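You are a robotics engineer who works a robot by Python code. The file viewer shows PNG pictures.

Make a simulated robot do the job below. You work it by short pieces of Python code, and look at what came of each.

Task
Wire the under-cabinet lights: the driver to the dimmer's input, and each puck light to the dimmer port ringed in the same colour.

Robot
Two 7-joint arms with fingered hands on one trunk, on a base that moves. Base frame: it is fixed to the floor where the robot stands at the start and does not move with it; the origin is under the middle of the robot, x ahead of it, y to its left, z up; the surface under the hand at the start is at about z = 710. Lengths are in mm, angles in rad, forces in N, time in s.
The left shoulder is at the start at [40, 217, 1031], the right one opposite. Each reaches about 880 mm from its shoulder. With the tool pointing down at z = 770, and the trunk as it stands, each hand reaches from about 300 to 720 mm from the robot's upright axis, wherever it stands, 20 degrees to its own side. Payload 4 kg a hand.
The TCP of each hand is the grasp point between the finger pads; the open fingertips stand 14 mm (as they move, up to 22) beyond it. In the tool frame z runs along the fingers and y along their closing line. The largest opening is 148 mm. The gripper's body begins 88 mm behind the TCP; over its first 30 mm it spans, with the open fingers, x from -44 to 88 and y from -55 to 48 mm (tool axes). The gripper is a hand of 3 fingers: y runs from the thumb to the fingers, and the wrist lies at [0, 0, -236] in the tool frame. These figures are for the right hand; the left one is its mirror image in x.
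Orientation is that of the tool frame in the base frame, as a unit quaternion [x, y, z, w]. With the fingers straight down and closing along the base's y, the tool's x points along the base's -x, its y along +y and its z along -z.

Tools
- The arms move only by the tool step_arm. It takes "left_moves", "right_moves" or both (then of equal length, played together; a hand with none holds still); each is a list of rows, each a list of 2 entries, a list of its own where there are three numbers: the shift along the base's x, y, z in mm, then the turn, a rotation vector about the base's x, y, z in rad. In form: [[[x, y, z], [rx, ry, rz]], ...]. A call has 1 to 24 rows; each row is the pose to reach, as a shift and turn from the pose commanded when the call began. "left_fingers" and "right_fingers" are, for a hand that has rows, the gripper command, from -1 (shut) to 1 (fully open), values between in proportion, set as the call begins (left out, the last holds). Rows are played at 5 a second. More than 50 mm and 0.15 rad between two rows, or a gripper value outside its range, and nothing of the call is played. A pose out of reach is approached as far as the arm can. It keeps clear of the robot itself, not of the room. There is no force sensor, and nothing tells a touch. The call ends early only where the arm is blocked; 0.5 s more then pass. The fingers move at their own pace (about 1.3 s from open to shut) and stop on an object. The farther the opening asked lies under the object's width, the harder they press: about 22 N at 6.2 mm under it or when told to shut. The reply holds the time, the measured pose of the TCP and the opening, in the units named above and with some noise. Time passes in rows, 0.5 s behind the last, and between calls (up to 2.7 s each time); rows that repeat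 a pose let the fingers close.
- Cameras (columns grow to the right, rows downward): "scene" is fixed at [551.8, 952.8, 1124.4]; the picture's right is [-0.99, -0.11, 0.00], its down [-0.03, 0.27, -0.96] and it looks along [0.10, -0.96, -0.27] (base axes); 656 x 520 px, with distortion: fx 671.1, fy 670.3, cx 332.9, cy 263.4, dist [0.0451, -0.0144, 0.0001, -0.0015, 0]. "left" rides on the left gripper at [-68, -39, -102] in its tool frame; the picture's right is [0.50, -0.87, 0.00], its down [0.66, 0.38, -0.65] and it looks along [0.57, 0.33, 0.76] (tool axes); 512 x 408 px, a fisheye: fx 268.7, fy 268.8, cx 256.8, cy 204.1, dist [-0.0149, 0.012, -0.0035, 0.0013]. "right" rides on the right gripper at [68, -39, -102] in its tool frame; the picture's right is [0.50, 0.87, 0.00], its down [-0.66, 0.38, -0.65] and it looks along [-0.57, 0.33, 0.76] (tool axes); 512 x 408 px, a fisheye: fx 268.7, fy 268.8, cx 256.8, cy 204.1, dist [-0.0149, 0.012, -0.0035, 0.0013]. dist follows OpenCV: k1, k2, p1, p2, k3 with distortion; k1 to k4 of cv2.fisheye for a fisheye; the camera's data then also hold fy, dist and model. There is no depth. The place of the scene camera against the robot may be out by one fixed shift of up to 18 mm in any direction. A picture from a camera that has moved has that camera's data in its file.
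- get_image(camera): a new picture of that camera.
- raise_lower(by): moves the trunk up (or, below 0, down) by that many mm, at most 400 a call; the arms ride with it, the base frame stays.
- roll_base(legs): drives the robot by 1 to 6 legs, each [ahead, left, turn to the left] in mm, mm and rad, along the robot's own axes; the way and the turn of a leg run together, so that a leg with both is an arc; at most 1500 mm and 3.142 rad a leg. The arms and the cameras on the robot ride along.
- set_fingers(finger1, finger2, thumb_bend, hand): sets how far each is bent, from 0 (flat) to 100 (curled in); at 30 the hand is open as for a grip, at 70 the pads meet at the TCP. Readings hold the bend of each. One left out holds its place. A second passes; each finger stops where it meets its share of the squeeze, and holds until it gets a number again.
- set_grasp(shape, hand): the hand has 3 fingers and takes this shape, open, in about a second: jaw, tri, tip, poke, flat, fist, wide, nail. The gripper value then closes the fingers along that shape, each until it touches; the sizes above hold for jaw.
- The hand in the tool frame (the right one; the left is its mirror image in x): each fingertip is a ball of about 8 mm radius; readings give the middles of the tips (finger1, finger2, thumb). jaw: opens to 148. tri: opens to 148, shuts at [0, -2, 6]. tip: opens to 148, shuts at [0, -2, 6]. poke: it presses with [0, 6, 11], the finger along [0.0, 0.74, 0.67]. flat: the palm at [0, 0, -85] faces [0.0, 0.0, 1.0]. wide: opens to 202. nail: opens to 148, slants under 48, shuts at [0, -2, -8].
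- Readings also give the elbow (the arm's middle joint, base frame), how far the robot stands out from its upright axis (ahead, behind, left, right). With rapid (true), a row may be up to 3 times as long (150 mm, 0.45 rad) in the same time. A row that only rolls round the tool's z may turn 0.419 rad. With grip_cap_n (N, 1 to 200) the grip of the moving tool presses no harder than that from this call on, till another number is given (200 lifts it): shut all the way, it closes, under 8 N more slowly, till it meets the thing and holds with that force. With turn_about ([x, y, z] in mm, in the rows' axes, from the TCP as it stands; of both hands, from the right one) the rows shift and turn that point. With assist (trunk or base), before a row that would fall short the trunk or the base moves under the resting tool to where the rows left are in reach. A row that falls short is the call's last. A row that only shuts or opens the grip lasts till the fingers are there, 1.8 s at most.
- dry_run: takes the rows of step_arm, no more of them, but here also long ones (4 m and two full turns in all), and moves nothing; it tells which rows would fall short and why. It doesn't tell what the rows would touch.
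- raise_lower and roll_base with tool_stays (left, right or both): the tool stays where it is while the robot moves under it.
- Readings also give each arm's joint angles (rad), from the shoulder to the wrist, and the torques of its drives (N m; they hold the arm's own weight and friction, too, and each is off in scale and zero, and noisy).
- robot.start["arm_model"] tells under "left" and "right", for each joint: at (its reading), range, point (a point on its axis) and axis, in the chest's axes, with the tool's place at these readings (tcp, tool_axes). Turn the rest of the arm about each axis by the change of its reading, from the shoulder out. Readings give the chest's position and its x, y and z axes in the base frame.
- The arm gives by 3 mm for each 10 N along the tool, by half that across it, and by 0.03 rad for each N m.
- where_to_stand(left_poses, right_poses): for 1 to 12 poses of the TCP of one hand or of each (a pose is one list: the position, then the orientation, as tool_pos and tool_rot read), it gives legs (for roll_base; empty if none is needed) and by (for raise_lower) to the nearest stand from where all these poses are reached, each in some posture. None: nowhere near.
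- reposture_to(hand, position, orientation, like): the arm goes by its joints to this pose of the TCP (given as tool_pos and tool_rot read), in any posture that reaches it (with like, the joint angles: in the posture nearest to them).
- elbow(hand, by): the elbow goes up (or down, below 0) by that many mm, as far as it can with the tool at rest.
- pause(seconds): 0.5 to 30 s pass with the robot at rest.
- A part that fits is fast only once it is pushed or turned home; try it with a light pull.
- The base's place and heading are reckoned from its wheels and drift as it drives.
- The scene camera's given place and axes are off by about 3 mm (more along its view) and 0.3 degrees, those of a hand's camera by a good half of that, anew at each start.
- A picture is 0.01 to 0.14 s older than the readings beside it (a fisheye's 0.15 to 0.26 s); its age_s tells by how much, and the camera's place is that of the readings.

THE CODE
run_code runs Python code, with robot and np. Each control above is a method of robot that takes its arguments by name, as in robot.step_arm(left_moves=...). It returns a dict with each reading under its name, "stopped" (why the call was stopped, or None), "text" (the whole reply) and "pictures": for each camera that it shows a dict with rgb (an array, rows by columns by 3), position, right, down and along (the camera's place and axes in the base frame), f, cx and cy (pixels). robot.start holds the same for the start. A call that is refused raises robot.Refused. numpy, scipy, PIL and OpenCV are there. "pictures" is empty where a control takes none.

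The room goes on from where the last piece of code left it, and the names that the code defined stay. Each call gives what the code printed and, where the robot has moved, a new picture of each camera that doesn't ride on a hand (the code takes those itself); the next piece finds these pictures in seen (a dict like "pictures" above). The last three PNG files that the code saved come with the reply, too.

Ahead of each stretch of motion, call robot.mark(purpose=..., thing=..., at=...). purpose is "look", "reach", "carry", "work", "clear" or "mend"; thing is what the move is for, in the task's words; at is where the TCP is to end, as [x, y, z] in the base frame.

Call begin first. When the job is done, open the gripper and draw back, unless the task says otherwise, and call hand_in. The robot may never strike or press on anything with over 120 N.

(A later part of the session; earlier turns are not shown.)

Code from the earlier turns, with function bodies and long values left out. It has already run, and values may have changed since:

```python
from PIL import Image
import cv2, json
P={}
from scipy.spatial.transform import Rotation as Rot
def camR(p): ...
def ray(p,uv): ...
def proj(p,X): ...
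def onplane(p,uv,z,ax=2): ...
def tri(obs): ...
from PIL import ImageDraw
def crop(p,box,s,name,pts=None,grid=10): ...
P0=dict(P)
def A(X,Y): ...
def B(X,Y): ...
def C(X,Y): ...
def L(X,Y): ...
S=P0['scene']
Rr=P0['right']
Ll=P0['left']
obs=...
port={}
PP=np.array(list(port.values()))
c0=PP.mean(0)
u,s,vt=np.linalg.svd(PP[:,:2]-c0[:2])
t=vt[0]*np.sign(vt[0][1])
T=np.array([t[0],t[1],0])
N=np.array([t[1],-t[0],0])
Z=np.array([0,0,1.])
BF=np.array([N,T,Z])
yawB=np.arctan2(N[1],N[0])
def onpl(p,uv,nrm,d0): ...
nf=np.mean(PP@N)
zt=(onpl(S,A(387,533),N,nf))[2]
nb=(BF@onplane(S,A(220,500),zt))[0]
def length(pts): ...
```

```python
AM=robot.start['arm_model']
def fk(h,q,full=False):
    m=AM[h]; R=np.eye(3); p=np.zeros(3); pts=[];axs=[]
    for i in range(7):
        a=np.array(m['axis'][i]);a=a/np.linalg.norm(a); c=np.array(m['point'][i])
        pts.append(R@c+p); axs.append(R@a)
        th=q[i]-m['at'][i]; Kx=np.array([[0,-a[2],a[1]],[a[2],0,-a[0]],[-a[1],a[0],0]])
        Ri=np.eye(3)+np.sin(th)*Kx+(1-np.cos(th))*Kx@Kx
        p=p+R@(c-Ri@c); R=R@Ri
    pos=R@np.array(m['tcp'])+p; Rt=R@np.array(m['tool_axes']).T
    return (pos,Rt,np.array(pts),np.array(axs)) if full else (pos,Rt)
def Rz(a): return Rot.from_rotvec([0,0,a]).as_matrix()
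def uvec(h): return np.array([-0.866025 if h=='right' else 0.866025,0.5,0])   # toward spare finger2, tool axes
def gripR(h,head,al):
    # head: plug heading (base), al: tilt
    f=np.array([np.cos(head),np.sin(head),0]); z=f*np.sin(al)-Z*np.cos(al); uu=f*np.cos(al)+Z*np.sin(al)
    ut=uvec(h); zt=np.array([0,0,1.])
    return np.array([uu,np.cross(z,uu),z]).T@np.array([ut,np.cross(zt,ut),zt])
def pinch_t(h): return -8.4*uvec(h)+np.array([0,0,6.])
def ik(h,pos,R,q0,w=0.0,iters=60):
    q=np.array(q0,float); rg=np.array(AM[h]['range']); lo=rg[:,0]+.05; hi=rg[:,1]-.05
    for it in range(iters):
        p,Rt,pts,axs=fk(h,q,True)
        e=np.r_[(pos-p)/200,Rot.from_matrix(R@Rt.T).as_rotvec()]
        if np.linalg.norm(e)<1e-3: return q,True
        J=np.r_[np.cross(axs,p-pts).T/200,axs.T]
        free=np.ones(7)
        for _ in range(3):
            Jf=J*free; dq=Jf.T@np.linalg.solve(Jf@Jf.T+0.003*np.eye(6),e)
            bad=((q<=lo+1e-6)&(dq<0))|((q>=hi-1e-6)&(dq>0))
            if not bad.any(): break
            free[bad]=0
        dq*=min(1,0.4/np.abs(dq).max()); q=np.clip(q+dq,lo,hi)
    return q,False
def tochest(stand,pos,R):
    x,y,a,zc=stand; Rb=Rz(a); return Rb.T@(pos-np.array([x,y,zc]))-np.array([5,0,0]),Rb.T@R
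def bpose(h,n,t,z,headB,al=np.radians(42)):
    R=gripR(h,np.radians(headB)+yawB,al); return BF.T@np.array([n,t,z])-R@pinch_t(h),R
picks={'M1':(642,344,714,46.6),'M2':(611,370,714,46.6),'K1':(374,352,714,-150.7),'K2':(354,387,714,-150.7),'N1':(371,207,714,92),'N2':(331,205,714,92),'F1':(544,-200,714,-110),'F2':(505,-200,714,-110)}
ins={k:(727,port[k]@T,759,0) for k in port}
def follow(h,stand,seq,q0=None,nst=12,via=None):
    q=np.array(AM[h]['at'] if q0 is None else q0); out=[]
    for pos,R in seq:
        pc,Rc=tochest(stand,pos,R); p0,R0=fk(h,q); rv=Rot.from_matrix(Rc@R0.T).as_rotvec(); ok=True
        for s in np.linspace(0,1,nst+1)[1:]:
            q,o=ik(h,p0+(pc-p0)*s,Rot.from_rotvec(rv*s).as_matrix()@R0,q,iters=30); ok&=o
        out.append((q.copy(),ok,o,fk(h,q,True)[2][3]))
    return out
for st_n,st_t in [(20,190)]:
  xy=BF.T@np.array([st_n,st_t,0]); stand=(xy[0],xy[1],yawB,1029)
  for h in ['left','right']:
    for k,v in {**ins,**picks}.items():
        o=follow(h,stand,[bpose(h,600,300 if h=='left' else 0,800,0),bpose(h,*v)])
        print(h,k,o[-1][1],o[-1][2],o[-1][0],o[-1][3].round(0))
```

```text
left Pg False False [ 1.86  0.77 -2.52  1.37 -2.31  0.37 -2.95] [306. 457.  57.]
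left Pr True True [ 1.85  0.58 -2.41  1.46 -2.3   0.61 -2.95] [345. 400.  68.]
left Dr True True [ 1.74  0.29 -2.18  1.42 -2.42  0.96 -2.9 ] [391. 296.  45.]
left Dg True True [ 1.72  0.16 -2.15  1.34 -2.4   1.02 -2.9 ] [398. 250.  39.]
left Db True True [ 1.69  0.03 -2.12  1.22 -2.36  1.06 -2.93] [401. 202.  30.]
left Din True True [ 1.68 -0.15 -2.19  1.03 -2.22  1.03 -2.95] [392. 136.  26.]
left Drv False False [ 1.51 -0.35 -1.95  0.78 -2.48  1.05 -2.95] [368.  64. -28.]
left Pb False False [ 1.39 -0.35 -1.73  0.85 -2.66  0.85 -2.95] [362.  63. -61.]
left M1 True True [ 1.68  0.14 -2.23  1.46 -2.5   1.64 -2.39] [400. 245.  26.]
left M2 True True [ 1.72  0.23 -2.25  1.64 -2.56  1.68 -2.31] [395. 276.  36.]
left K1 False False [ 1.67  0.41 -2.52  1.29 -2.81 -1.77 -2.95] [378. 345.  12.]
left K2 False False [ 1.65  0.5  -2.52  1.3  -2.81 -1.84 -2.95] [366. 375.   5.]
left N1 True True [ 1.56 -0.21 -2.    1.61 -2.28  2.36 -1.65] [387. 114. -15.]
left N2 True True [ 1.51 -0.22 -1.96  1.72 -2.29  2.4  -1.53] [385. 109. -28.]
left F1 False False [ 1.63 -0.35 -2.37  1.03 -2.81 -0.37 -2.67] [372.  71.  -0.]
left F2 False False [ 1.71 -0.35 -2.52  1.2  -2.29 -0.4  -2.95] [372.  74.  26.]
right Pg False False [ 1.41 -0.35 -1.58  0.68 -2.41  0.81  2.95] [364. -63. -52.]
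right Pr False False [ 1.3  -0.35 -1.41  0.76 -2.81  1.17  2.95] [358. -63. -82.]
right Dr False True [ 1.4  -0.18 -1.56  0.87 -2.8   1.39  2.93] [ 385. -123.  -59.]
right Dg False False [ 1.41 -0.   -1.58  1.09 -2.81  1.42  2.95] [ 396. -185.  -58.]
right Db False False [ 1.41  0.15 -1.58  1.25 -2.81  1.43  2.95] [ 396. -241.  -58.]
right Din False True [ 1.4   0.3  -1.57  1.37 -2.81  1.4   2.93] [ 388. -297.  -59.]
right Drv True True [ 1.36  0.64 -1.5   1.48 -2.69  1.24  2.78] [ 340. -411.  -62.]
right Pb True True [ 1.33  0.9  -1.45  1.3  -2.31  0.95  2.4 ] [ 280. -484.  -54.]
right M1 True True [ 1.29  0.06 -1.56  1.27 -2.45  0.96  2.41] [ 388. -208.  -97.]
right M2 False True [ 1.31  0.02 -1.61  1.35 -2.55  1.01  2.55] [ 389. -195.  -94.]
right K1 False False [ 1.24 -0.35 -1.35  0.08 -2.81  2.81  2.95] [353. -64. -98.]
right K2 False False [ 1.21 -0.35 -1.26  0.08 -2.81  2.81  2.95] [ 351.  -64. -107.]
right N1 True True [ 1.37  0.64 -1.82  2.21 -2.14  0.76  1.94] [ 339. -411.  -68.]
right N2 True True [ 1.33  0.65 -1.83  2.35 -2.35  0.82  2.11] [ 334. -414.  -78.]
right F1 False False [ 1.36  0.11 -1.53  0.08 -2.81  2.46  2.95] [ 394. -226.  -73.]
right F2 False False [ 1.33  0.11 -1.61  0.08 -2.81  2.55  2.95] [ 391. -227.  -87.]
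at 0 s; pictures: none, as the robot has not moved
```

```python
def fdir(h,f):
    s=1 if h=='right' else -1
    return {'finger1':np.array([s*0.866025,0.5,0]),'finger2':np.array([-s*0.866025,0.5,0]),'thumb':np.array([0,-1.,0])}[f]
def gripR(h,sp,head,al):
    f=np.array([np.cos(head),np.sin(head),0]); z=f*np.sin(al)-Z*np.cos(al); uu=f*np.cos(al)+Z*np.sin(al)
    ut=fdir(h,sp); zt=np.array([0,0,1.])
    return np.array([uu,np.cross(z,uu),z]).T@np.array([ut,np.cross(zt,ut),zt])
def pinch_t(h,sp): return -8.4*fdir(h,sp)+np.array([0,0,6.])
def bpose(h,sp,n,t,z,headB,al=np.radians(45)):
    R=gripR(h,sp,np.radians(headB)+yawB,al); return BF.T@np.array([n,t,z])-R@pinch_t(h,sp),R
def ikm(h,pos,R,q0,iters=40):
    # IK with null-space pull away from limits
    q=np.array(q0,float); rg=np.array(AM[h]['range']); lo=rg[:,0]+.03; hi=rg[:,1]-.03
    for it in range(iters):
        p,Rt,pts,axs=fk(h,q,True)
        e=np.r_[(pos-p)/200,Rot.from_matrix(R@Rt.T).as_rotvec()]
        J=np.r_[np.cross(axs,p-pts).T/200,axs.T]
        Ji=J.T@np.linalg.inv(J@J.T+0.002*np.eye(6))
        g=np.maximum(0,0.6-(q-lo))**2-np.maximum(0,0.6-(hi-q))**2
        nv=np.linalg.svd(J)[2][-1]
        dq=Ji@e+nv*(nv@g)*0.5
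        if np.abs(dq).max()<3e-3: break
        dq*=min(1,0.3/np.abs(dq).max()); q=np.clip(q+dq,lo,hi)
    p,Rt=fk(h,q); e=np.r_[(pos-p)/200,Rot.from_matrix(R@Rt.T).as_rotvec()]
    return q,np.linalg.norm(e)<0.015
def margin(h,q):
    rg=np.array(AM[h]['range']); return np.minimum(q-rg[:,0],rg[:,1]-q).min()
def path(h,sp,stand,a,b,q,nst=10):
    ok=True;mm=9
    for s in np.linspace(0,1,nst+1)[1:]:
        v=np.array(a)*(1-s)+np.array(b)*s
        pc,Rc=tochest(stand,*bpose(h,sp,*v[:4],al=np.radians(v[4]))); q,o=ikm(h,pc,Rc,q); ok&=o; mm=min(mm,margin(h,q))
    return q,ok,mm
def standB(n,t,a=0,zc=1029):
    xy=BF.T@np.array([n,t,0]); return (xy[0],xy[1],yawB+a,zc)
stand=standB(20,190)
h0={('left','finger1'):30,('left','thumb'):-90,('right','thumb'):-90,('right','finger1'):-210,('right','finger2'):30}
for (h,sp),hd in h0.items():
    if sp=='finger2': continue
    s0=(420,190+(190 if h=='left' else -120),980 if h=='left' else 1070,hd+19.3,0)
    mid=(600,190+(200 if h=='left' else -200),800,0,45)
    q,ok,mm=path(h,sp,stand,s0,mid,AM[h]['at']); print('==',h,sp,ok,q)
    for k,v in {**ins,**picks}.items():
        if h=='left' and v[1]<-100 or h=='right' and v[1]>450: continue
        q2,ok,mm=path(h,sp,stand,mid,(*v,45),q)
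        print('  ',k,ok,round(mm,2),q2,fk(h,q2,True)[2][3].round(0))
```

```text
== left finger1 True [ 1.86  0.71 -2.16  2.1  -2.82  1.29 -0.71]
   Pg True 0.07 [ 1.64  0.89 -2.04  1.33 -2.15  0.59 -1.44] [286. 483.   7.]
   Pr True 0.06 [ 1.69  0.7  -2.1   1.5  -2.5   0.8  -1.  ] [332. 431.  22.]
   Dr True 0.06 [ 1.71  0.31 -2.14  1.46 -2.56  1.02 -0.75] [390. 304.  34.]
   Dg True 0.06 [ 1.7   0.17 -2.15  1.38 -2.52  1.05 -0.73] [398. 255.  35.]
   Db True 0.06 [ 1.69  0.04 -2.14  1.26 -2.47  1.07 -0.74] [401. 204.  29.]
   Din True 0.06 [ 1.64 -0.11 -2.09  1.08 -2.43  1.12 -0.83] [396. 149.  11.]
   Drv False 0.03 [ 1.36 -0.37 -1.8   0.06 -2.31  1.01 -1.47] [357.  56. -72.]
   M1 True 0.03 [ 1.69  0.11 -2.27  1.47 -2.53  1.66 -0.25] [401. 235.  27.]
   M2 True 0.03 [ 1.73  0.19 -2.3   1.65 -2.58  1.69 -0.16] [397. 263.  39.]
   K1 False 0.03 [ 1.3   0.76 -1.62  1.68 -1.58  1.81 -2.97] [311. 446. -75.]
   K2 False 0.03 [ 1.31  0.86 -1.64  1.75 -1.58  1.81 -2.97] [286. 474. -68.]
   N1 False 0.03 [ 1.54 -0.24 -2.01  1.57 -2.31  2.42  0.39] [384. 103. -20.]
   N2 False 0.03 [ 1.51 -0.25 -1.98  1.68 -2.3   2.44  0.52] [381.  98. -29.]
== left thumb True [ 1.84  0.72 -2.14  2.1  -2.82  1.3   1.37]
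   Pg True 0.06 [ 1.64  0.89 -2.04  1.33 -2.15  0.59  0.65] [286. 483.   7.]
   Pr True 0.06 [ 1.69  0.7  -2.1   1.5  -2.5   0.81  1.1 ] [332. 431.  21.]
   Dr True 0.06 [ 1.71  0.31 -2.14  1.46 -2.56  1.01  1.34] [390. 304.  35.]
   Dg True 0.06 [ 1.7   0.17 -2.15  1.38 -2.52  1.05  1.37] [399. 255.  35.]
   Db True 0.06 [ 1.69  0.04 -2.14  1.26 -2.47  1.07  1.35] [401. 204.  29.]
   Din True 0.06 [ 1.64 -0.11 -2.09  1.08 -2.43  1.12  1.26] [396. 149.  11.]
   Drv False 0.03 [ 1.36 -0.37 -1.8   0.06 -2.31  1.01  0.63] [357.  56. -72.]
   M1 True 0.03 [ 1.69  0.11 -2.27  1.47 -2.53  1.66  1.84] [401. 235.  27.]
   M2 True 0.03 [ 1.73  0.19 -2.3   1.65 -2.58  1.69  1.93] [397. 263.  39.]
   K1 True 0.07 [ 1.55  0.71 -2.01  1.68 -1.28  1.56 -2.4 ] [330. 434. -17.]
   K2 True 0.07 [ 1.56  0.81 -2.04  1.75 -1.31  1.57 -2.44] [306. 463. -13.]
   N1 False 0.03 [ 1.54 -0.24 -2.01  1.57 -2.31  2.42  2.48] [384. 103. -20.]
   N2 False 0.03 [ 1.51 -0.25 -1.98  1.68 -2.31  2.46  2.61] [381.  99. -31.]
== right thumb True [ 1.87  0.7  -2.18  2.1  -2.82  1.28  1.4 ]
   Dr True 0.06 [ 1.59 -0.21 -2.04  0.93 -2.42  1.14  1.18] [ 387. -115.   -4.]
   Dg True 0.06 [ 1.66 -0.07 -2.11  1.14 -2.44  1.1   1.3 ] [ 398. -167.   18.]
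   Db True 0.06 [ 1.69  0.07 -2.14  1.3  -2.48  1.07  1.36] [ 401. -217.   31.]
   Din True 0.06 [ 1.71  0.22 -2.15  1.41 -2.54  1.04  1.36] [ 396. -273.   35.]
   Drv True 0.06 [ 1.7   0.58 -2.12  1.52 -2.56  0.89  1.21] [ 354. -397.   27.]
   Pb True 0.07 [ 1.65  0.88 -2.04  1.34 -2.18  0.61  0.69] [ 288. -483.    7.]
   M1 True 0.04 [ 1.54  0.02 -2.02  1.31 -2.33  0.58  0.83] [ 401. -198.  -21.]
   M2 True 0.03 [ 1.55 -0.02 -2.02  1.39 -2.47  0.67  0.97] [ 400. -182.  -20.]
   K1 False 0.03 [ 1.36 -0.37 -2.05  0.34 -2.05  2.67  2.52] [356. -59. -80.]
   K2 False 0.03 [ 1.34 -0.37 -2.01  0.3  -2.08  2.67  2.57] [354. -59. -86.]
   N1 False 0.03 [ 1.31  0.67 -1.77  2.21 -2.12  0.73 -0.22] [ 328. -421.  -83.]
   N2 False 0.03 [ 1.14  0.7  -1.62  2.34 -2.32  0.91 -0.18] [ 307. -429. -124.]
   F1 True 0.03 [ 1.62  0.48 -2.19  1.26 -2.43  2.13  1.95] [ 371. -365.    0.]
   F2 False 0.03 [ 1.65  0.56 -2.21  1.47 -2.44  2.16  2.07] [ 358. -391.   10.]
== right finger1 True [ 1.88  0.7  -2.19  2.1  -2.82  1.27 -0.68]
   Dr True 0.06 [ 1.59 -0.21 -2.04  0.93 -2.42  1.14 -0.91] [ 387. -115.   -4.]
   Dg True 0.06 [ 1.66 -0.07 -2.11  1.14 -2.44  1.1  -0.79] [ 398. -167.   18.]
   Db True 0.06 [ 1.69  0.07 -2.14  1.29 -2.48  1.07 -0.74] [ 401. -217.   31.]
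   Din True 0.06 [ 1.71  0.22 -2.15  1.41 -2.54  1.04 -0.73] [ 396. -273.   35.]
   Drv True 0.06 [ 1.7   0.58 -2.12  1.52 -2.56  0.89 -0.89] [ 354. -397.   27.]
   Pb True 0.07 [ 1.65  0.88 -2.04  1.34 -2.18  0.61 -1.41] [ 288. -483.    7.]
   M1 True 0.04 [ 1.54  0.02 -2.02  1.31 -2.33  0.58 -1.26] [ 401. -198.  -21.]
   M2 True 0.03 [ 1.55 -0.02 -2.02  1.39 -2.47  0.67 -1.12] [ 400. -182.  -20.]
   K1 False 0.03 [ 1.36 -0.37 -2.05  0.34 -2.04  2.66  0.43] [357. -60. -79.]
   K2 False 0.03 [ 1.34 -0.37 -2.02  0.31 -2.05  2.66  0.49] [355. -59. -86.]
   N1 False 0.03 [ 1.3   0.67 -1.77  2.21 -2.12  0.73 -2.31] [ 328. -421.  -84.]
   N2 False 0.03 [ 1.14  0.7  -1.62  2.34 -2.32  0.91 -2.27] [ 307. -429. -124.]
   F1 True 0.03 [ 1.62  0.48 -2.19  1.26 -2.43  2.13 -0.15] [ 371. -365.    0.]
   F2 False 0.03 [ 1.65  0.56 -2.21  1.47 -2.44  2.16 -0.02] [ 358. -391.   10.]
at 0 s; pictures: none, as the robot has not moved
```

```python
def evalstand(stand,jobs):
    for (h,sp),ks in jobs.items():
        hd=h0[(h,sp)]; tt=BF@np.array([stand[0],stand[1],0])
        s0=(tt[0]+410,tt[1]+(190 if h=='left' else -120),stand[3]+(-50 if h=='left' else 45),hd,0)
        mid=(620,tt[1]+(200 if h=='left' else -200),800,0,45)
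        q,ok,mm=path(h,sp,stand,s0,mid,AM[h]['at'])
        res=[]
        for k in ks:
            v={**ins,**picks}[k]
            q2,ok,mm=path(h,sp,stand,mid,(*v,45),q)
            pc,Rc=tochest(stand,*bpose(h,sp,*v)); q2,o=ikm(h,pc,Rc,q2,100)
            res.append(f"{k}:{int(ok)}{int(o)}/{margin(h,q2):.2f}")
        print('  ',h,sp,' '.join(res))
jobs={('left','finger1'):['M1','M2','Pg','Pr','Dr','Dg','Din','Drv','N1','N2'],('left','thumb'):['K1','K2','Din','Drv'],('right','thumb'):['F1','F2','Pb','Db','Dg','Drv','N1','N2']}
for st in [(20,100,0,1029),(60,100,0,1029),(60,100,0,1110),(60,100,0,950),(40,60,0,1029)]:
    print(st); evalstand(standB(*st),jobs)
im=Image.fromarray((255*(S['rgb']/255.)**0.6).astype(np.uint8)).crop((480,260,656,520)).resize((704,1040),Image.BICUBIC); im.save('a.png')
for uv in [(591,470),(606,360),(615,290),(619,232)]:
    print(uv,[onplane(S,uv,y,1).round(0) for y in (0,100)])
```

```text
(20, 100, 0, 1029)
   left finger1 M1:11/0.24 M2:11/0.18 Pg:11/0.57 Pr:11/0.51 Dr:11/0.28 Dg:11/0.28 Din:11/0.36 Drv:11/0.10 N1:11/0.39 N2:11/0.37
   left thumb K1:11/0.36 K2:11/0.30 Din:11/0.36 Drv:11/0.10
   right thumb F1:11/0.40 F2:11/0.40 Pb:11/0.42 Db:11/0.25 Dg:11/0.08 Drv:11/0.28 N1:01/0.41 N2:01/0.29
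(60, 100, 0, 1029)
   left finger1 M1:01/0.19 M2:01/0.12 Pg:01/0.53 Pr:01/0.39 Dr:01/0.16 Dg:01/0.17 Din:01/0.27 Drv:11/0.15 N1:01/0.37 N2:01/0.35
   left thumb K1:11/0.46 K2:11/0.40 Din:01/0.27 Drv:11/0.15
   right thumb F1:01/0.40 F2:01/0.40 Pb:01/0.27 Db:01/0.28 Dg:11/0.14 Drv:01/0.17 N1:01/0.29 N2:01/0.17
(60, 100, 0, 1110)
   left finger1 M1:01/0.14 M2:01/0.06 Pg:01/0.64 Pr:01/0.22 Dr:00/0.03 Dg:01/0.03 Din:01/0.16 Drv:01/0.11 N1:01/0.35 N2:01/0.33
   left thumb K1:01/0.42 K2:01/0.35 Din:01/0.16 Drv:01/0.11
   right thumb F1:01/0.40 F2:01/0.39 Pb:01/0.10 Db:01/0.23 Dg:01/0.09 Drv:01/0.03 N1:01/0.32 N2:01/0.16
(60, 100, 0, 950)
   left finger1 M1:11/0.27 M2:11/0.22 Pg:11/0.55 Pr:11/0.52 Dr:11/0.33 Dg:11/0.33 Din:11/0.40 Drv:11/0.18 N1:11/0.39 N2:11/0.36
   left thumb K1:11/0.49 K2:11/0.41 Din:11/0.40 Drv:11/0.18
   right thumb F1:11/0.39 F2:11/0.40 Pb:11/0.45 Db:11/0.31 Dg:11/0.17 Drv:11/0.33 N1:11/0.20 N2:01/0.08
(40, 60, 0, 1029)
   left finger1 M1:01/0.18 M2:01/0.10 Pg:11/0.60 Pr:11/0.52 Dr:11/0.24 Dg:11/0.21 Din:11/0.28 Drv:11/0.24 N1:01/0.48 N2:01/0.40
   left thumb K1:11/0.28 K2:11/0.21 Din:11/0.28 Drv:11/0.24
   right thumb F1:11/0.42 F2:11/0.42 Pb:11/0.28 Db:11/0.16 Dg:00/0.03 Drv:11/0.25 N1:01/0.43 N2:01/0.28
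(591, 470) [array([256.,   0., 535.]), array([287., 100., 597.])]
(606, 360) [array([252.,   0., 718.]), array([284., 100., 761.])]
(615, 290) [array([251.,   0., 826.]), array([283., 100., 857.])]
(619, 232) [array([255.,   0., 911.]), array([286., 100., 933.])]
at 0 s; pictures: a.png
```

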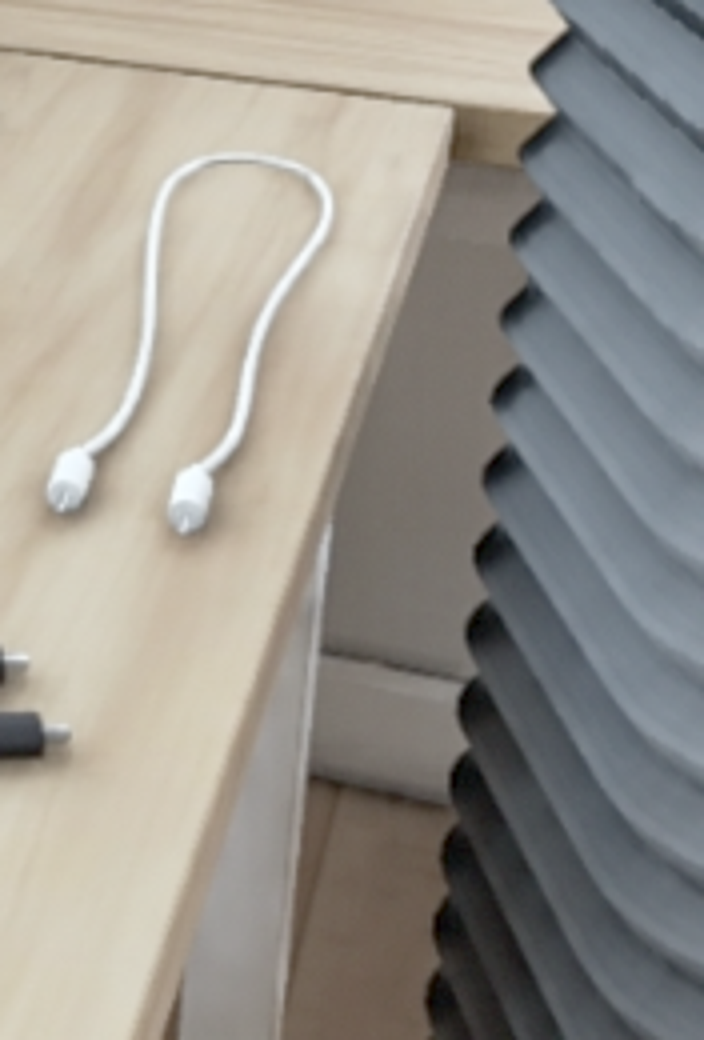

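```python
LOG=[]
def shot(*cams):
    out={}
    for c in cams:
        r=robot.get_image(camera=c); p=r['pictures'][c]; p['rd']={k:v for k,v in r.items() if k not in('pictures','text')}; p['cam']=c; out[c]=p; LOG.append(p)
    return out
st0=shot('scene','left','right')
print(st0['left']['rd'].keys())
tgt=BF.T@np.array([20,100,0]); th=yawB
V=np.array([[np.sin(th)/th,-(1-np.cos(th))/th],[(1-np.cos(th))/th,np.sin(th)/th]])
v=np.linalg.solve(V,tgt[:2]-np.array([-0.5,2.2])); print(v)
robot.mark(purpose='reach',thing='plug of the cable for the red puck light',at=[720,112,716])
r=robot.roll_base(legs=[[float(v[0]),float(v[1]),float(th)]]); print(r['text'])
r=robot.set_fingers(hand='left',finger1=35,finger2=60,thumb_bend=60); print(r['left_fingertips'],r['left_bend'],r['left_gripper_width'])
st1=shot('scene','left','right')
def big(p,name,s=2): Image.fromarray(p['rgb']).resize((p['rgb'].shape[1]*s,p['rgb'].shape[0]*s),Image.LANCZOS).save(name)
big(st1['left'],'a.png');big(st1['right'],'b.png')
```

```text
dict_keys(['stopped', 'taken'])
[37.54 93.58]
t: 1.6
left_tool_pos: [501.9, 128.5, 985.1]
left_tool_rot: [0.169, 0.986, 0.0, 0.001]
left_gripper_width: 148.0
left_shape: jaw
left_bend: [30.0, 30.0, 30.0]
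left_fingertips: [[-69.9, 41.2, 5.0], [71.5, 40.4, 5.8], [-0.3, -82.1, 6.4]]
left_joint angles: [2.044, 0.745, -1.555, 1.969, -1.873, 2.161, -1.059]
left_joint torques: [9.6, -1.54, 8.05, -1.9, -0.27, -0.21, -0.06]
left_elbow: [478.3, 399.8, 1162.5]
right_tool_pos: [421.3, -175.6, 1074.3]
right_tool_rot: [0.17, 0.985, 0.001, -0.001]
right_gripper_width: 148.0
right_shape: jaw
right_bend: [30.0, 30.0, 30.0]
right_fingertips: [[71.1, 40.5, 5.5], [-71.7, 41.4, 5.8], [0.0, -81.7, 6.1]]
right_joint angles: [2.152, 0.489, -1.497, 1.621, -1.916, 2.377, 1.916]
right_joint torques: [13.91, -2.69, 4.76, -1.86, -0.05, 0.04, -0.21]
right_elbow: [233.8, -363.4, 1215.1]
trunk travel left (down, up): [-200.0, 306.0]
robot x, y, heading: [49.2, 81.6, -0.34]
stands out: [517.0, 276.0, 505.0, 429.0]
chest position: [54.6, 83.4, 1030.0]
chest axes: [[0.943, -0.3328, -0.0035], [0.3328, 0.943, 0.0006], [0.0031, -0.0018, 1.0]]
[[-63.4, 35.8, 5.3], [23.3, 14.4, 5.6], [-0.5, -27.4, 6.2]] [35.0, 60.0, 60.0] 74.7
at 4 s; pictures: scene, a.png, b.png
```

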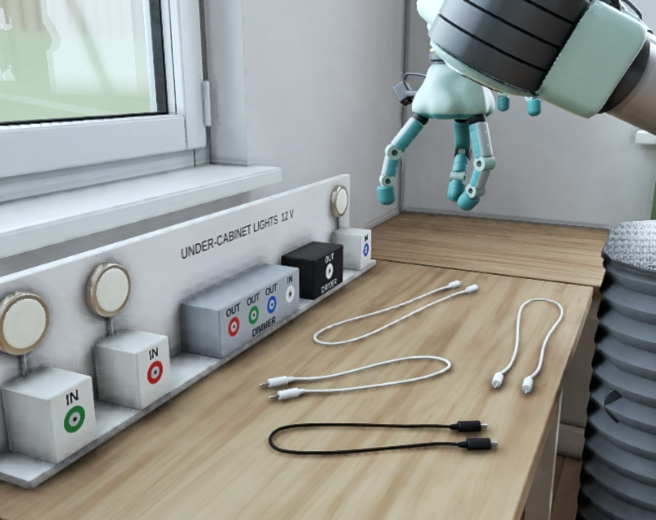

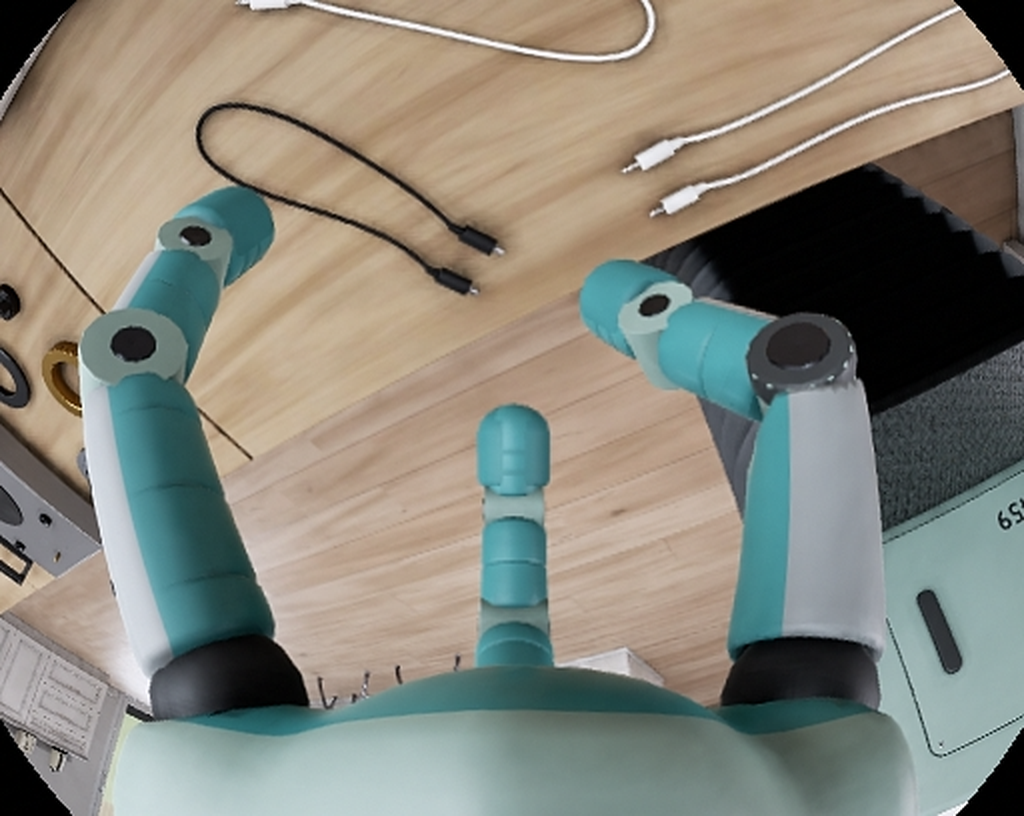

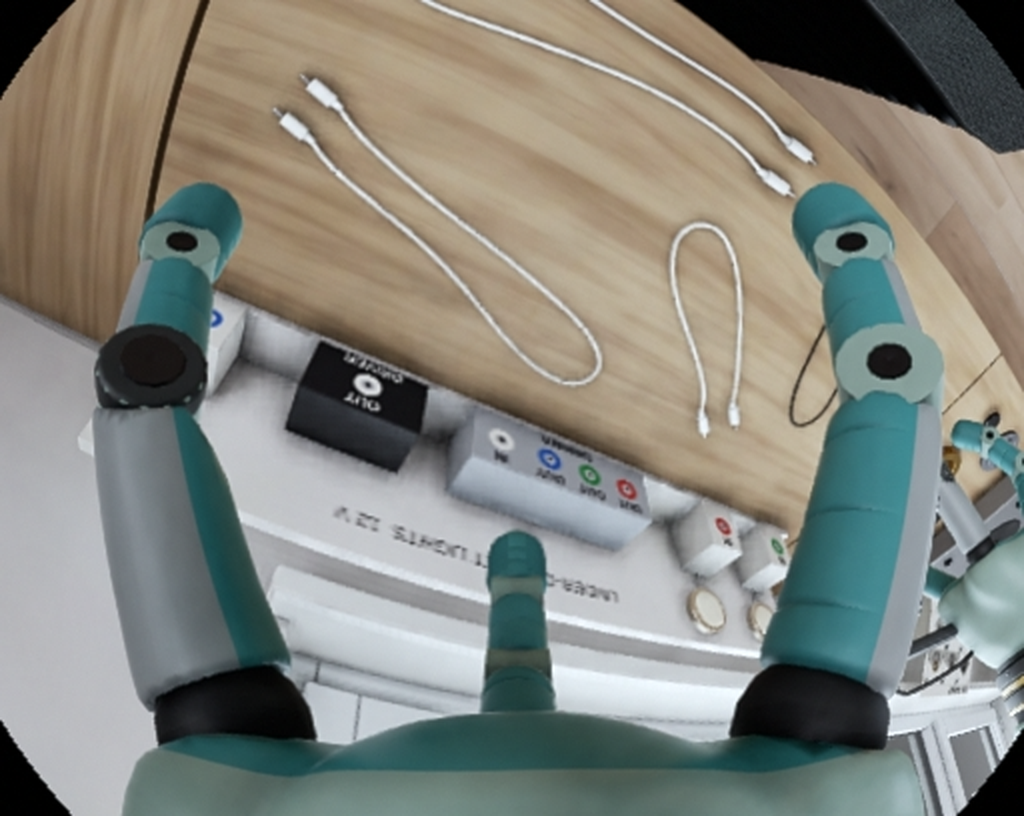

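```python
RD=r
def tool(h,rd=None):
    rd=rd or RD; return np.array(rd[h+'_tool_pos'],float),Rot.from_quat(rd[h+'_tool_rot']).as_matrix()
pl=st1['left']; p,R=tool('left')
print('cam in tool',R.T@(pl['position']-p),camR(pl)@R)
def camtool(pic,h,rd=None):
    p,R=tool(h,rd); q=dict(pic); q['position']=R.T@(np.array(pic['position'])-p)
    for k in('right','down','along'): q[k]=R.T@np.array(pic[k])
    return q
ct=camtool(pl,'left')
for off in (-9,-11):
    print(off,[onplane(ct,L(*uv),off,0) for uv in [(797,348),(654,305)]])
print('tip',[proj(ct,x) for x in RD['left_fingertips']])
crop(pl,(60,70,440,300),4,'a.png',pts=[proj(ct,x) for x in RD['left_fingertips']],grid=20)
tips=[p+R@np.array(x) for x in RD['left_fingertips']]
crop(st1['scene'],(360,90,520,220),8,'b.png',pts=proj(st1['scene'],tips))
p,R=tool('left',robot.start); tips=[p+R@np.array(x) for x in robot.start['left_fingertips']]
p,R=tool('right',robot.start); tips+=[p+R@np.array(x) for x in robot.start['right_fingertips']]
crop(st0['scene'],(420,80,640,240),6,'c.png',pts=proj(st0['scene'],tips))
```

```text
cam in tool [ -67.45  -39.03 -102.82] [[ 0.5  -0.87 -0.  ]
 [ 0.66  0.38 -0.65]
 [ 0.57  0.32  0.76]]
-9 [array([ -9.  , -56.42, -39.44]), array([ -9.  , -37.46, -11.42])]
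-11 [array([-11.  , -55.83, -41.61]), array([-11.  , -37.51, -14.55])]
tip [array([120.72, 118.32]), array([254.71, 220.1 ]), array([305.83, 155.87])]
at 4 s; pictures: a.png, b.png, c.png
```

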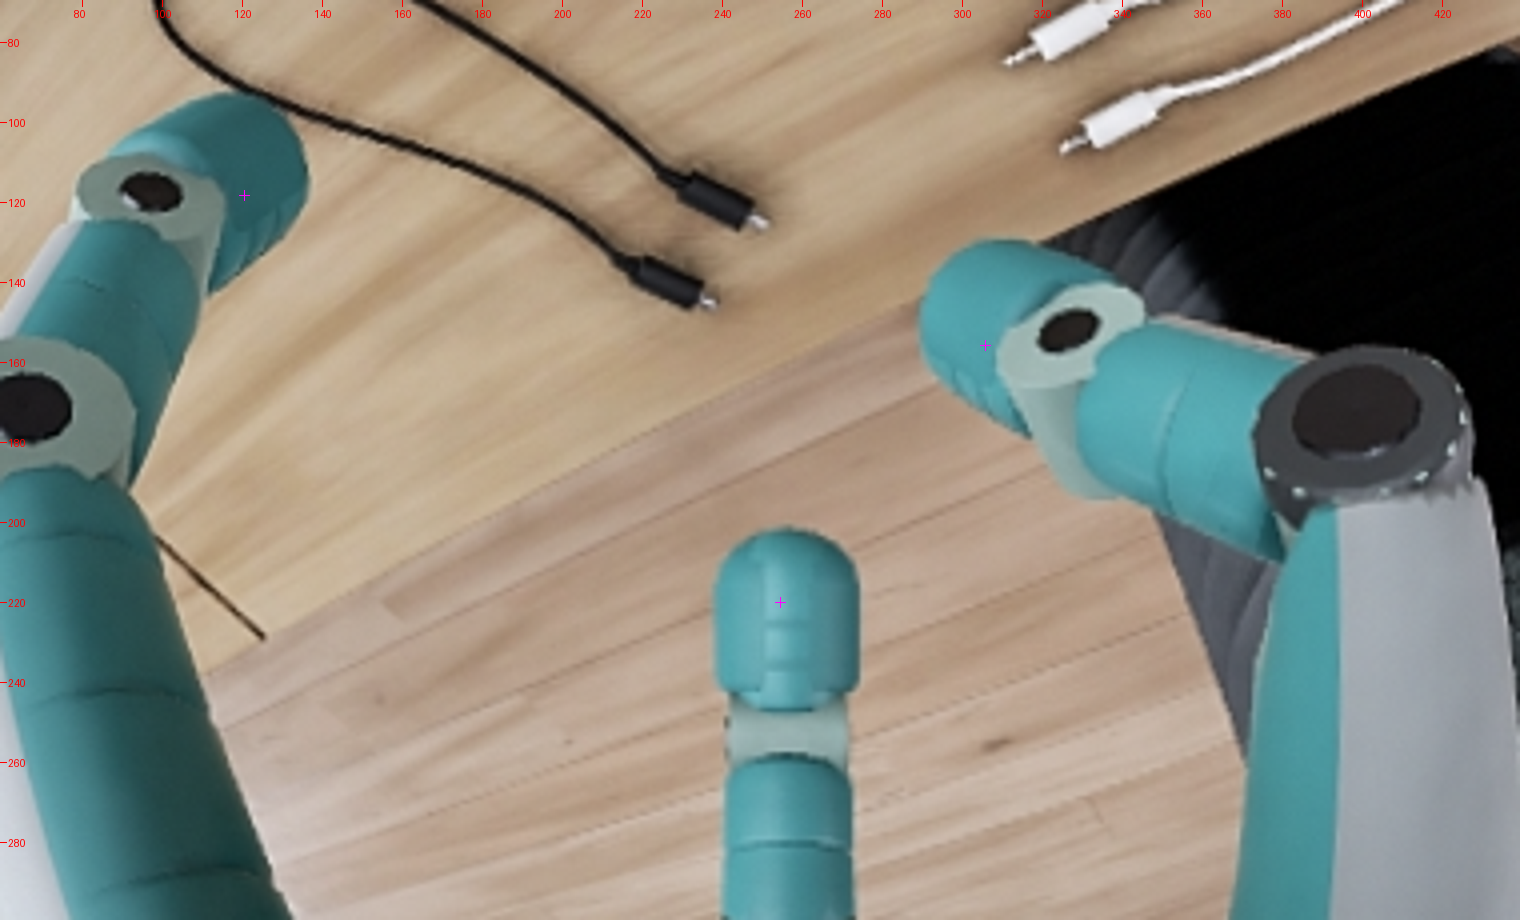

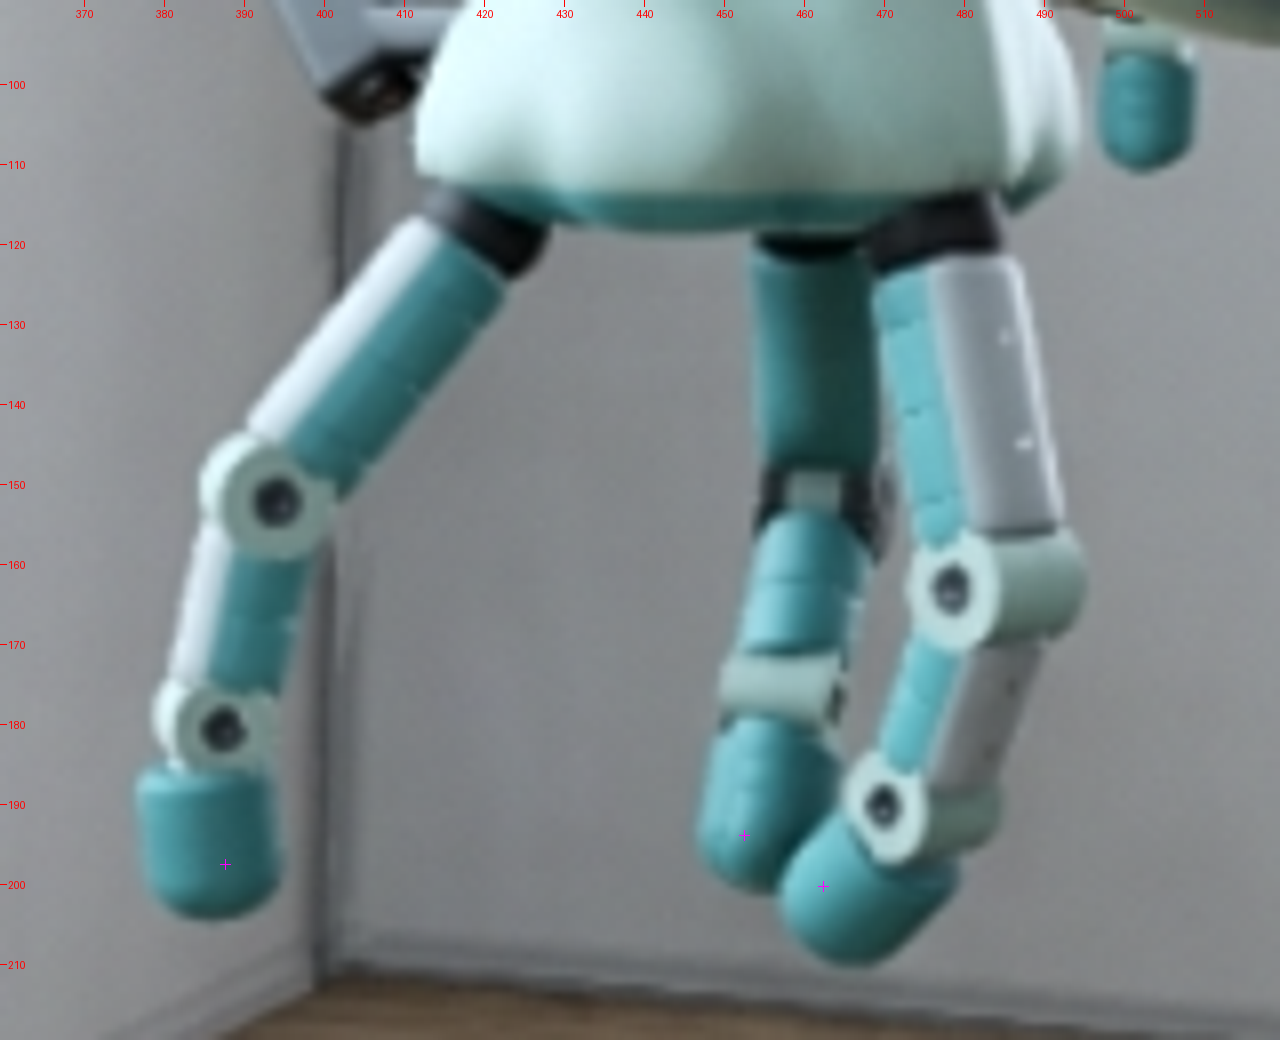

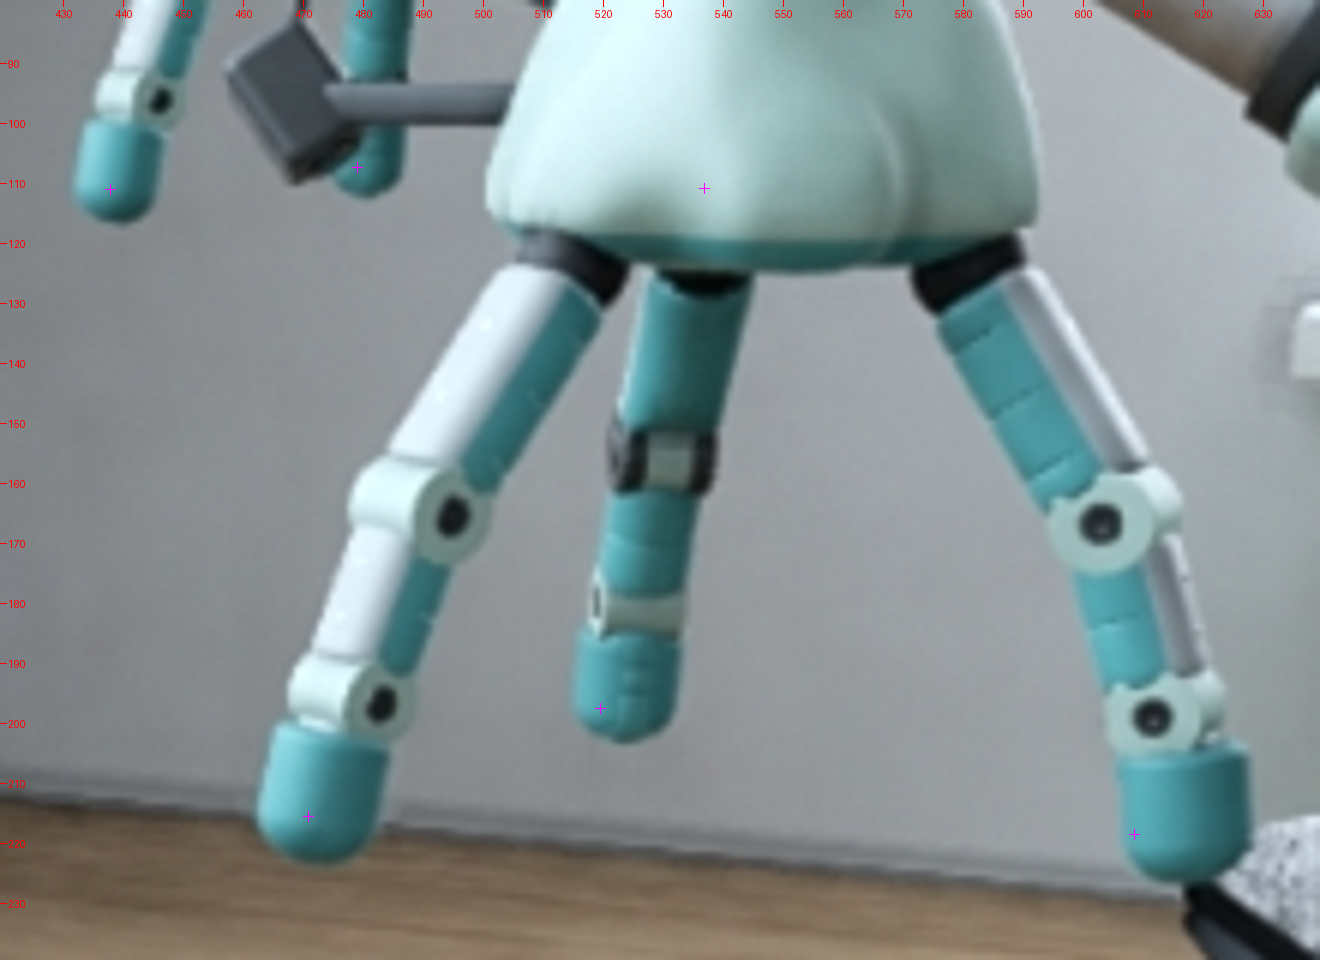

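```python
from scipy.ndimage import map_coordinates, gaussian_filter
from scipy.optimize import minimize
def samp(p,X,img=None):
    img=p['rgb'].astype(float) if img is None else img
    uv=proj(p,X.reshape(-1,3)).reshape(-1,2)
    return np.stack([map_coordinates(img[...,c],[uv[:,1],uv[:,0]],order=1,mode='nearest') for c in range(3)],-1).reshape(X.shape[:-1]+(3,))
def rect(p,o,ex,ey,w,h,res=0.25):
    a=np.arange(-w/2,w/2+1e-6,res);b=np.arange(-h/2,h/2+1e-6,res)
    X=np.array(o)+a[None,:,None]*ex+b[:,None,None]*ey
    uv=proj(p,X.reshape(-1,3)).reshape(len(b),len(a),2).astype(np.float32)
    return cv2.remap(p['rgb'],uv[...,0],uv[...,1],cv2.INTER_CUBIC)
gg=np.mgrid[-14:14.1:.7,0:14.1:.7].reshape(2,-1).T; gg=gg[np.hypot(*gg.T)<13.5]
def ringfit(p,X0,srch=6):
    img=gaussian_filter(p['rgb'].astype(float),(0.6,0.6,0)); D=gg[:,:1]*T+gg[:,1:]*Z
    def f(c):
        C0=X0+c[0]*T+c[1]*Z; a=samp(p,C0+D,img); b=samp(p,C0-D,img)
        return ((a-b)**2).mean()/(np.r_[a,b].var(0).mean()+1)
    cs=[(f((i,j)),i,j) for i in np.arange(-srch,srch+.1,1.5) for j in np.arange(-srch,srch+.1,1.5)]
    c=min(cs)[1:]; o=minimize(f,c,method='Nelder-Mead',options=dict(xatol=.01,fatol=1e-6,initial_simplex=np.array(c)+np.array([[0,0],[1,0],[0,1]])))
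    return proj(p,X0+o.x[0]*T+o.x[1]*Z),o.x,o.fun
def avg(cam,n=4):
    ps=[robot.get_image(camera=cam)['pictures'][cam] for _ in range(n)]
    q=dict(ps[0]); q['rgb']=np.mean([x['rgb'] for x in ps],0).round().astype(np.uint8)
    for k in('position','right','down','along'): q[k]=np.mean([x[k] for x in ps],0)
    q['sd']=np.std([x['position'] for x in ps],0); q['sda']=np.std([x['along'] for x in ps],0); q['cam']=cam
    return q
import time
t0=time.time(); a1=avg('right',6); print(a1['sd'],a1['sda']*1000,time.time()-t0, a1['position'])
s1=avg('scene',4); l1=avg('left',4)
for nm,p in [('scene',s1),('right0',st0['right']),('right1',a1)]:
    for k in port:
        uv,c,fv=ringfit(p,port[k]); print(nm,k,uv,c,round(fv,3))
ims=[np.hstack([rect(p,port[k],-T,-Z,44,44) for k in port]) for p in (s1,st0['right'],a1)]
Image.fromarray(np.vstack(ims)).save('a.png')
```

```text
[0. 0. 0.] [0. 0. 0.] 1.7752726078033447 [ 345.8 -189.6 1177.4]
scene Pg [ 74.25 418.68] [0.63 0.88] 0.017
scene Pr [154.8  371.86] [0.5  0.23] 0.025
scene Dr [233.4  326.21] [0.48 0.39] 0.023
scene Dg [253.3  314.65] [0.46 0.23] 0.044
scene Db [271.37 304.08] [-0.41 -0.29] 0.058
scene Din [289.72 293.52] [-0.7  -0.22] 0.012
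scene Drv [329.02 270.59] [-1.06 -0.42] 0.1
scene Pb [365.59 249.35] [-0.43 -0.79] 0.326
right0 Pg [306.59 289.43] [ 1.44 -1.91] 0.278
right0 Pr [281.   272.13] [ 1.26 -1.54] 0.146
right0 Dr [235.61 240.08] [ 0.77 -0.68] 0.165
right0 Dg [218.62 227.67] [ 0.59 -0.56] 0.103
right0 Db [200.2  214.01] [ 0.85 -1.24] 0.071
right0 Din [178.6  197.47] [ 0.95 -1.1 ] 0.01
right0 Drv [119.96 151.05] [ 0.08 -0.77] 0.03
right0 Pb [54.29 95.2 ] [ 0.2  -0.48] 0.08
right1 Pg [388.12 272.79] [ 8.91 -6.21] 0.158
right1 Pr [361.11 262.68] [ 6.95 -5.16] 0.347
right1 Dr [312.88 244.39] [ 4.89 -2.34] 0.413
right1 Dg [294.48 237.06] [ 4.22 -2.27] 0.106
right1 Db [274.44 229.15] [ 4.35 -2.65] 0.205
right1 Din [250.47 219.38] [ 4.13 -2.37] 0.016
right1 Drv [183.49 192.  ] [ 3.25 -1.19] 0.019
right1 Pb [ 97.26 155.54] [-12.19   0.84] 1.76
at 4 s; pictures: a.png
```

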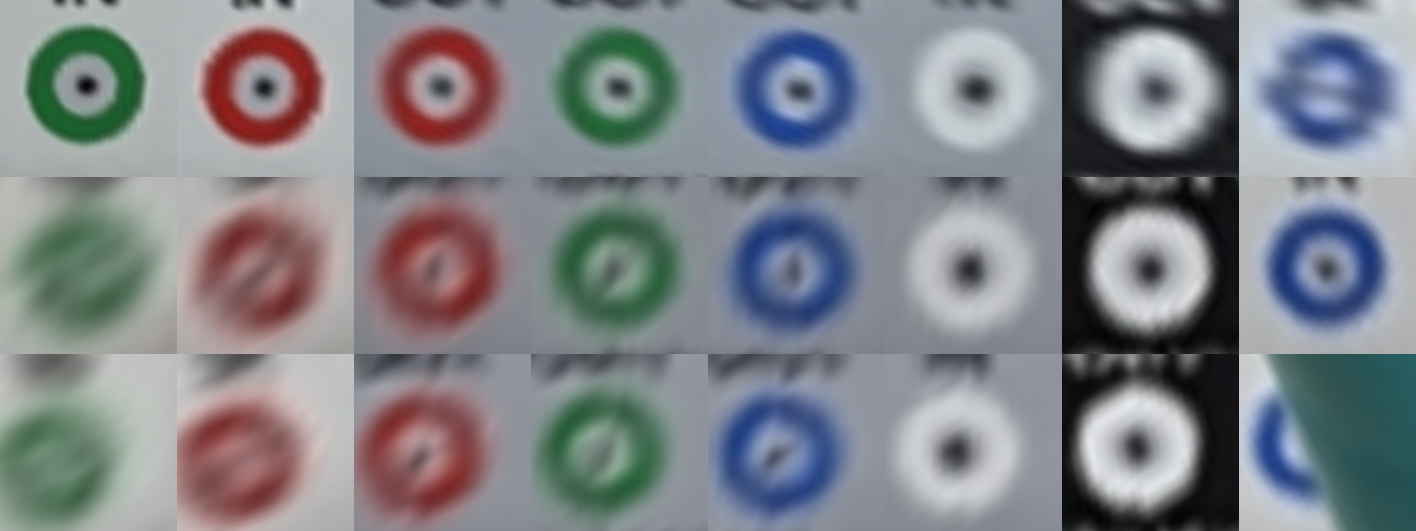

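```python
from scipy.interpolate import CubicSpline, PchipInterpolator
CMD={}
for h in('left','right'): CMD[h]=tool(h)
def mkrows(h,poses,vmax=40,wmax=0.12,ease=True,nmin=2,n=None):
    p0,R0=CMD[h]
    Ps=[p0]+[np.array(x[0],float) for x in poses]; Rs=[R0]+[x[1] for x in poses]
    seg=[max(np.linalg.norm(Ps[i+1]-Ps[i])/vmax,Rot.from_matrix(Rs[i+1]@Rs[i].T).magnitude()/wmax,1e-3) for i in range(len(poses))]
    s=np.r_[0,np.cumsum(seg)]
    Q=[Rot.from_matrix(R).as_quat() for R in Rs]
    for i in range(1,len(Q)):
        if Q[i]@Q[i-1]<0: Q[i]=-Q[i]
    fp=PchipInterpolator(s,np.array(Ps)); fq=PchipInterpolator(s,np.array(Q))
    n0=max(nmin,int(np.ceil(s[-1]+(1 if ease else 0)))) if n is None else n
    while True:
        if ease and n0>=3:
            w=np.ones(n0); w[0]=.6; w[-1]=.45
        else: w=np.ones(n0)
        u=np.cumsum(w)/w.sum()*s[-1]; u[-1]=s[-1]
        pp=fp(u); rr=Rot.from_quat(fq(u))
        dp=np.linalg.norm(np.diff(np.vstack([p0,pp]),axis=0),axis=1).max()
        ra=Rot.concatenate([Rot.from_matrix(R0),rr]); dr=(ra[1:]*ra[:-1].inv()).magnitude().max()
        if dp<49 and dr<0.147: break
        n0+=1
    return [[(pp[i]-p0).round(2).tolist(),(rr[i]*Rot.from_matrix(R0).inv()).as_rotvec().round(5).tolist()] for i in range(n0)]
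def dry(h,poses,**k):
    rows=mkrows(h,poses,**k); r=robot.dry_run(**{h+'_moves':rows[:24]}); print(len(rows),r['text']); return r
def brief(h,r):
    p,R=tool(h,r); pc,Rc=CMD[h]
    print(h,'stopped',r['stopped'],'pos',p,'err(n,t,z)',BF@(p-pc),'roterr',BF@Rot.from_matrix(R@Rc.T).as_rotvec()*1000,'q',r[h+'_joint angles'],'bend',r[h+'_bend'])
def go(h,poses,extra={},**k):
    global RD
    rows=mkrows(h,poses,**k); assert len(rows)<=24,len(rows)
    r=robot.step_arm(**{h+'_moves':rows},**extra); RD=r; CMD[h]=(np.array(poses[-1][0],float),poses[-1][1]); brief(h,r)
    if r['stopped']: print(r['text'])
    return r
def fingers(h,**k):
    global RD
    r=robot.set_fingers(hand=h,**k); RD=r; print(r[h+'_bend'],r[h+'_fingertips'],r['stopped']); return r
hover=bpose('left','finger1',642-14,344-15,714+55,46.6)
dry('left',[hover])
dry('left',[hover,bpose('left','finger1',640,342,716,46.6),bpose('left','finger1',680,294,762,0),bpose('left','finger1',729,294,762,0)])
```

```text
9 every row is in reach
left fingertips at the last pose, as now bent (base frame): [[752.0, 129.0, 827.0], [688.0, 123.0, 766.0], [709.0, 81.0, 766.0]]
23 every row is in reach
left fingertips at the last pose, as now bent (base frame): [[839.0, 17.0, 820.0], [790.0, 60.0, 759.0], [774.0, 16.0, 759.0]]
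at 4 s; pictures: scene
```

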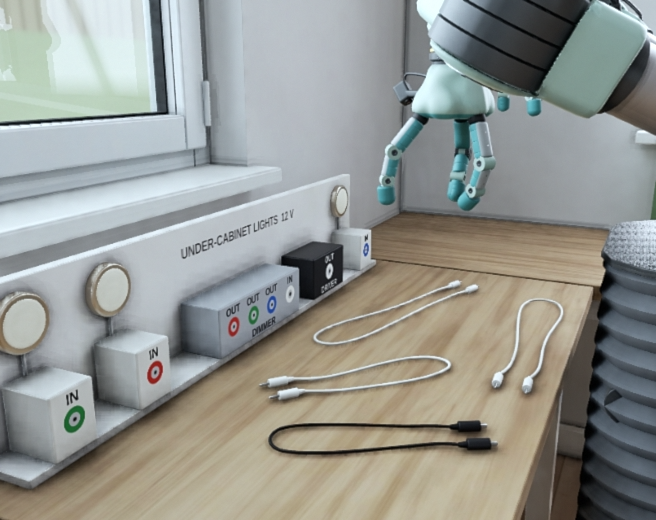

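```python
robot.mark(purpose='reach',thing='plug of the cable for the red puck light',at=hover[0].round().tolist())
r=go('left',[hover]); print(r['text'])
l2=avg('left',3); s2=avg('scene',3); r2=avg('right',3)
big(l2,'a.png'); big(r2,'b.png')
```

```text
left stopped None pos [703.1 103.1 779.5] err(n,t,z) [ 0.19 -0.24  0.32] roterr [0.35 2.08 0.71] q [1.756, 0.405, -2.121, 1.728, -2.726, 1.855, -0.429] bend [35.0, 60.0, 60.0]
t: 6.0
left_tool_pos: [703.1, 103.1, 779.5]
left_tool_rot: [0.022, 0.924, 0.184, 0.335]
left_gripper_width: 74.4
left_shape: fingers
left_bend: [35.0, 60.0, 60.0]
left_fingertips: [[-63.4, 35.8, 5.3], [22.7, 13.0, 6.0], [-0.5, -27.4, 6.2]]
left_joint angles: [1.756, 0.405, -2.121, 1.728, -2.726, 1.855, -0.429]
left_joint torques: [13.07, 0.35, 8.56, -1.24, -0.89, -0.08, 0.05]
left_elbow: [526.8, 274.1, 1078.5]
right_tool_pos: [420.9, -175.0, 1075.5]
right_tool_rot: [0.17, 0.985, 0.001, -0.002]
right_gripper_width: 148.0
right_shape: jaw
right_bend: [30.0, 30.0, 30.0]
right_fingertips: [[71.1, 40.5, 5.5], [-71.7, 41.4, 5.8], [0.0, -81.7, 6.1]]
right_joint angles: [2.154, 0.489, -1.499, 1.62, -1.916, 2.379, 1.913]
right_joint torques: [13.79, -1.99, 4.81, -1.43, 0.05, 0.04, -0.18]
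right_elbow: [233.8, -363.4, 1215.1]
left joints allow a turn about the tool's z of: [2.967, -3.491]
trunk travel left (down, up): [-200.0, 306.0]
robot x, y, heading: [49.2, 81.6, -0.34]
stands out: [659.0, 276.0, 411.0, 428.0]
chest position: [56.2, 83.8, 1028.4]
chest axes: [[0.9432, -0.3322, -0.0047], [0.3322, 0.9432, 0.0], [0.0045, -0.0016, 1.0]]
at 6 s; pictures: scene, a.png, b.png
```

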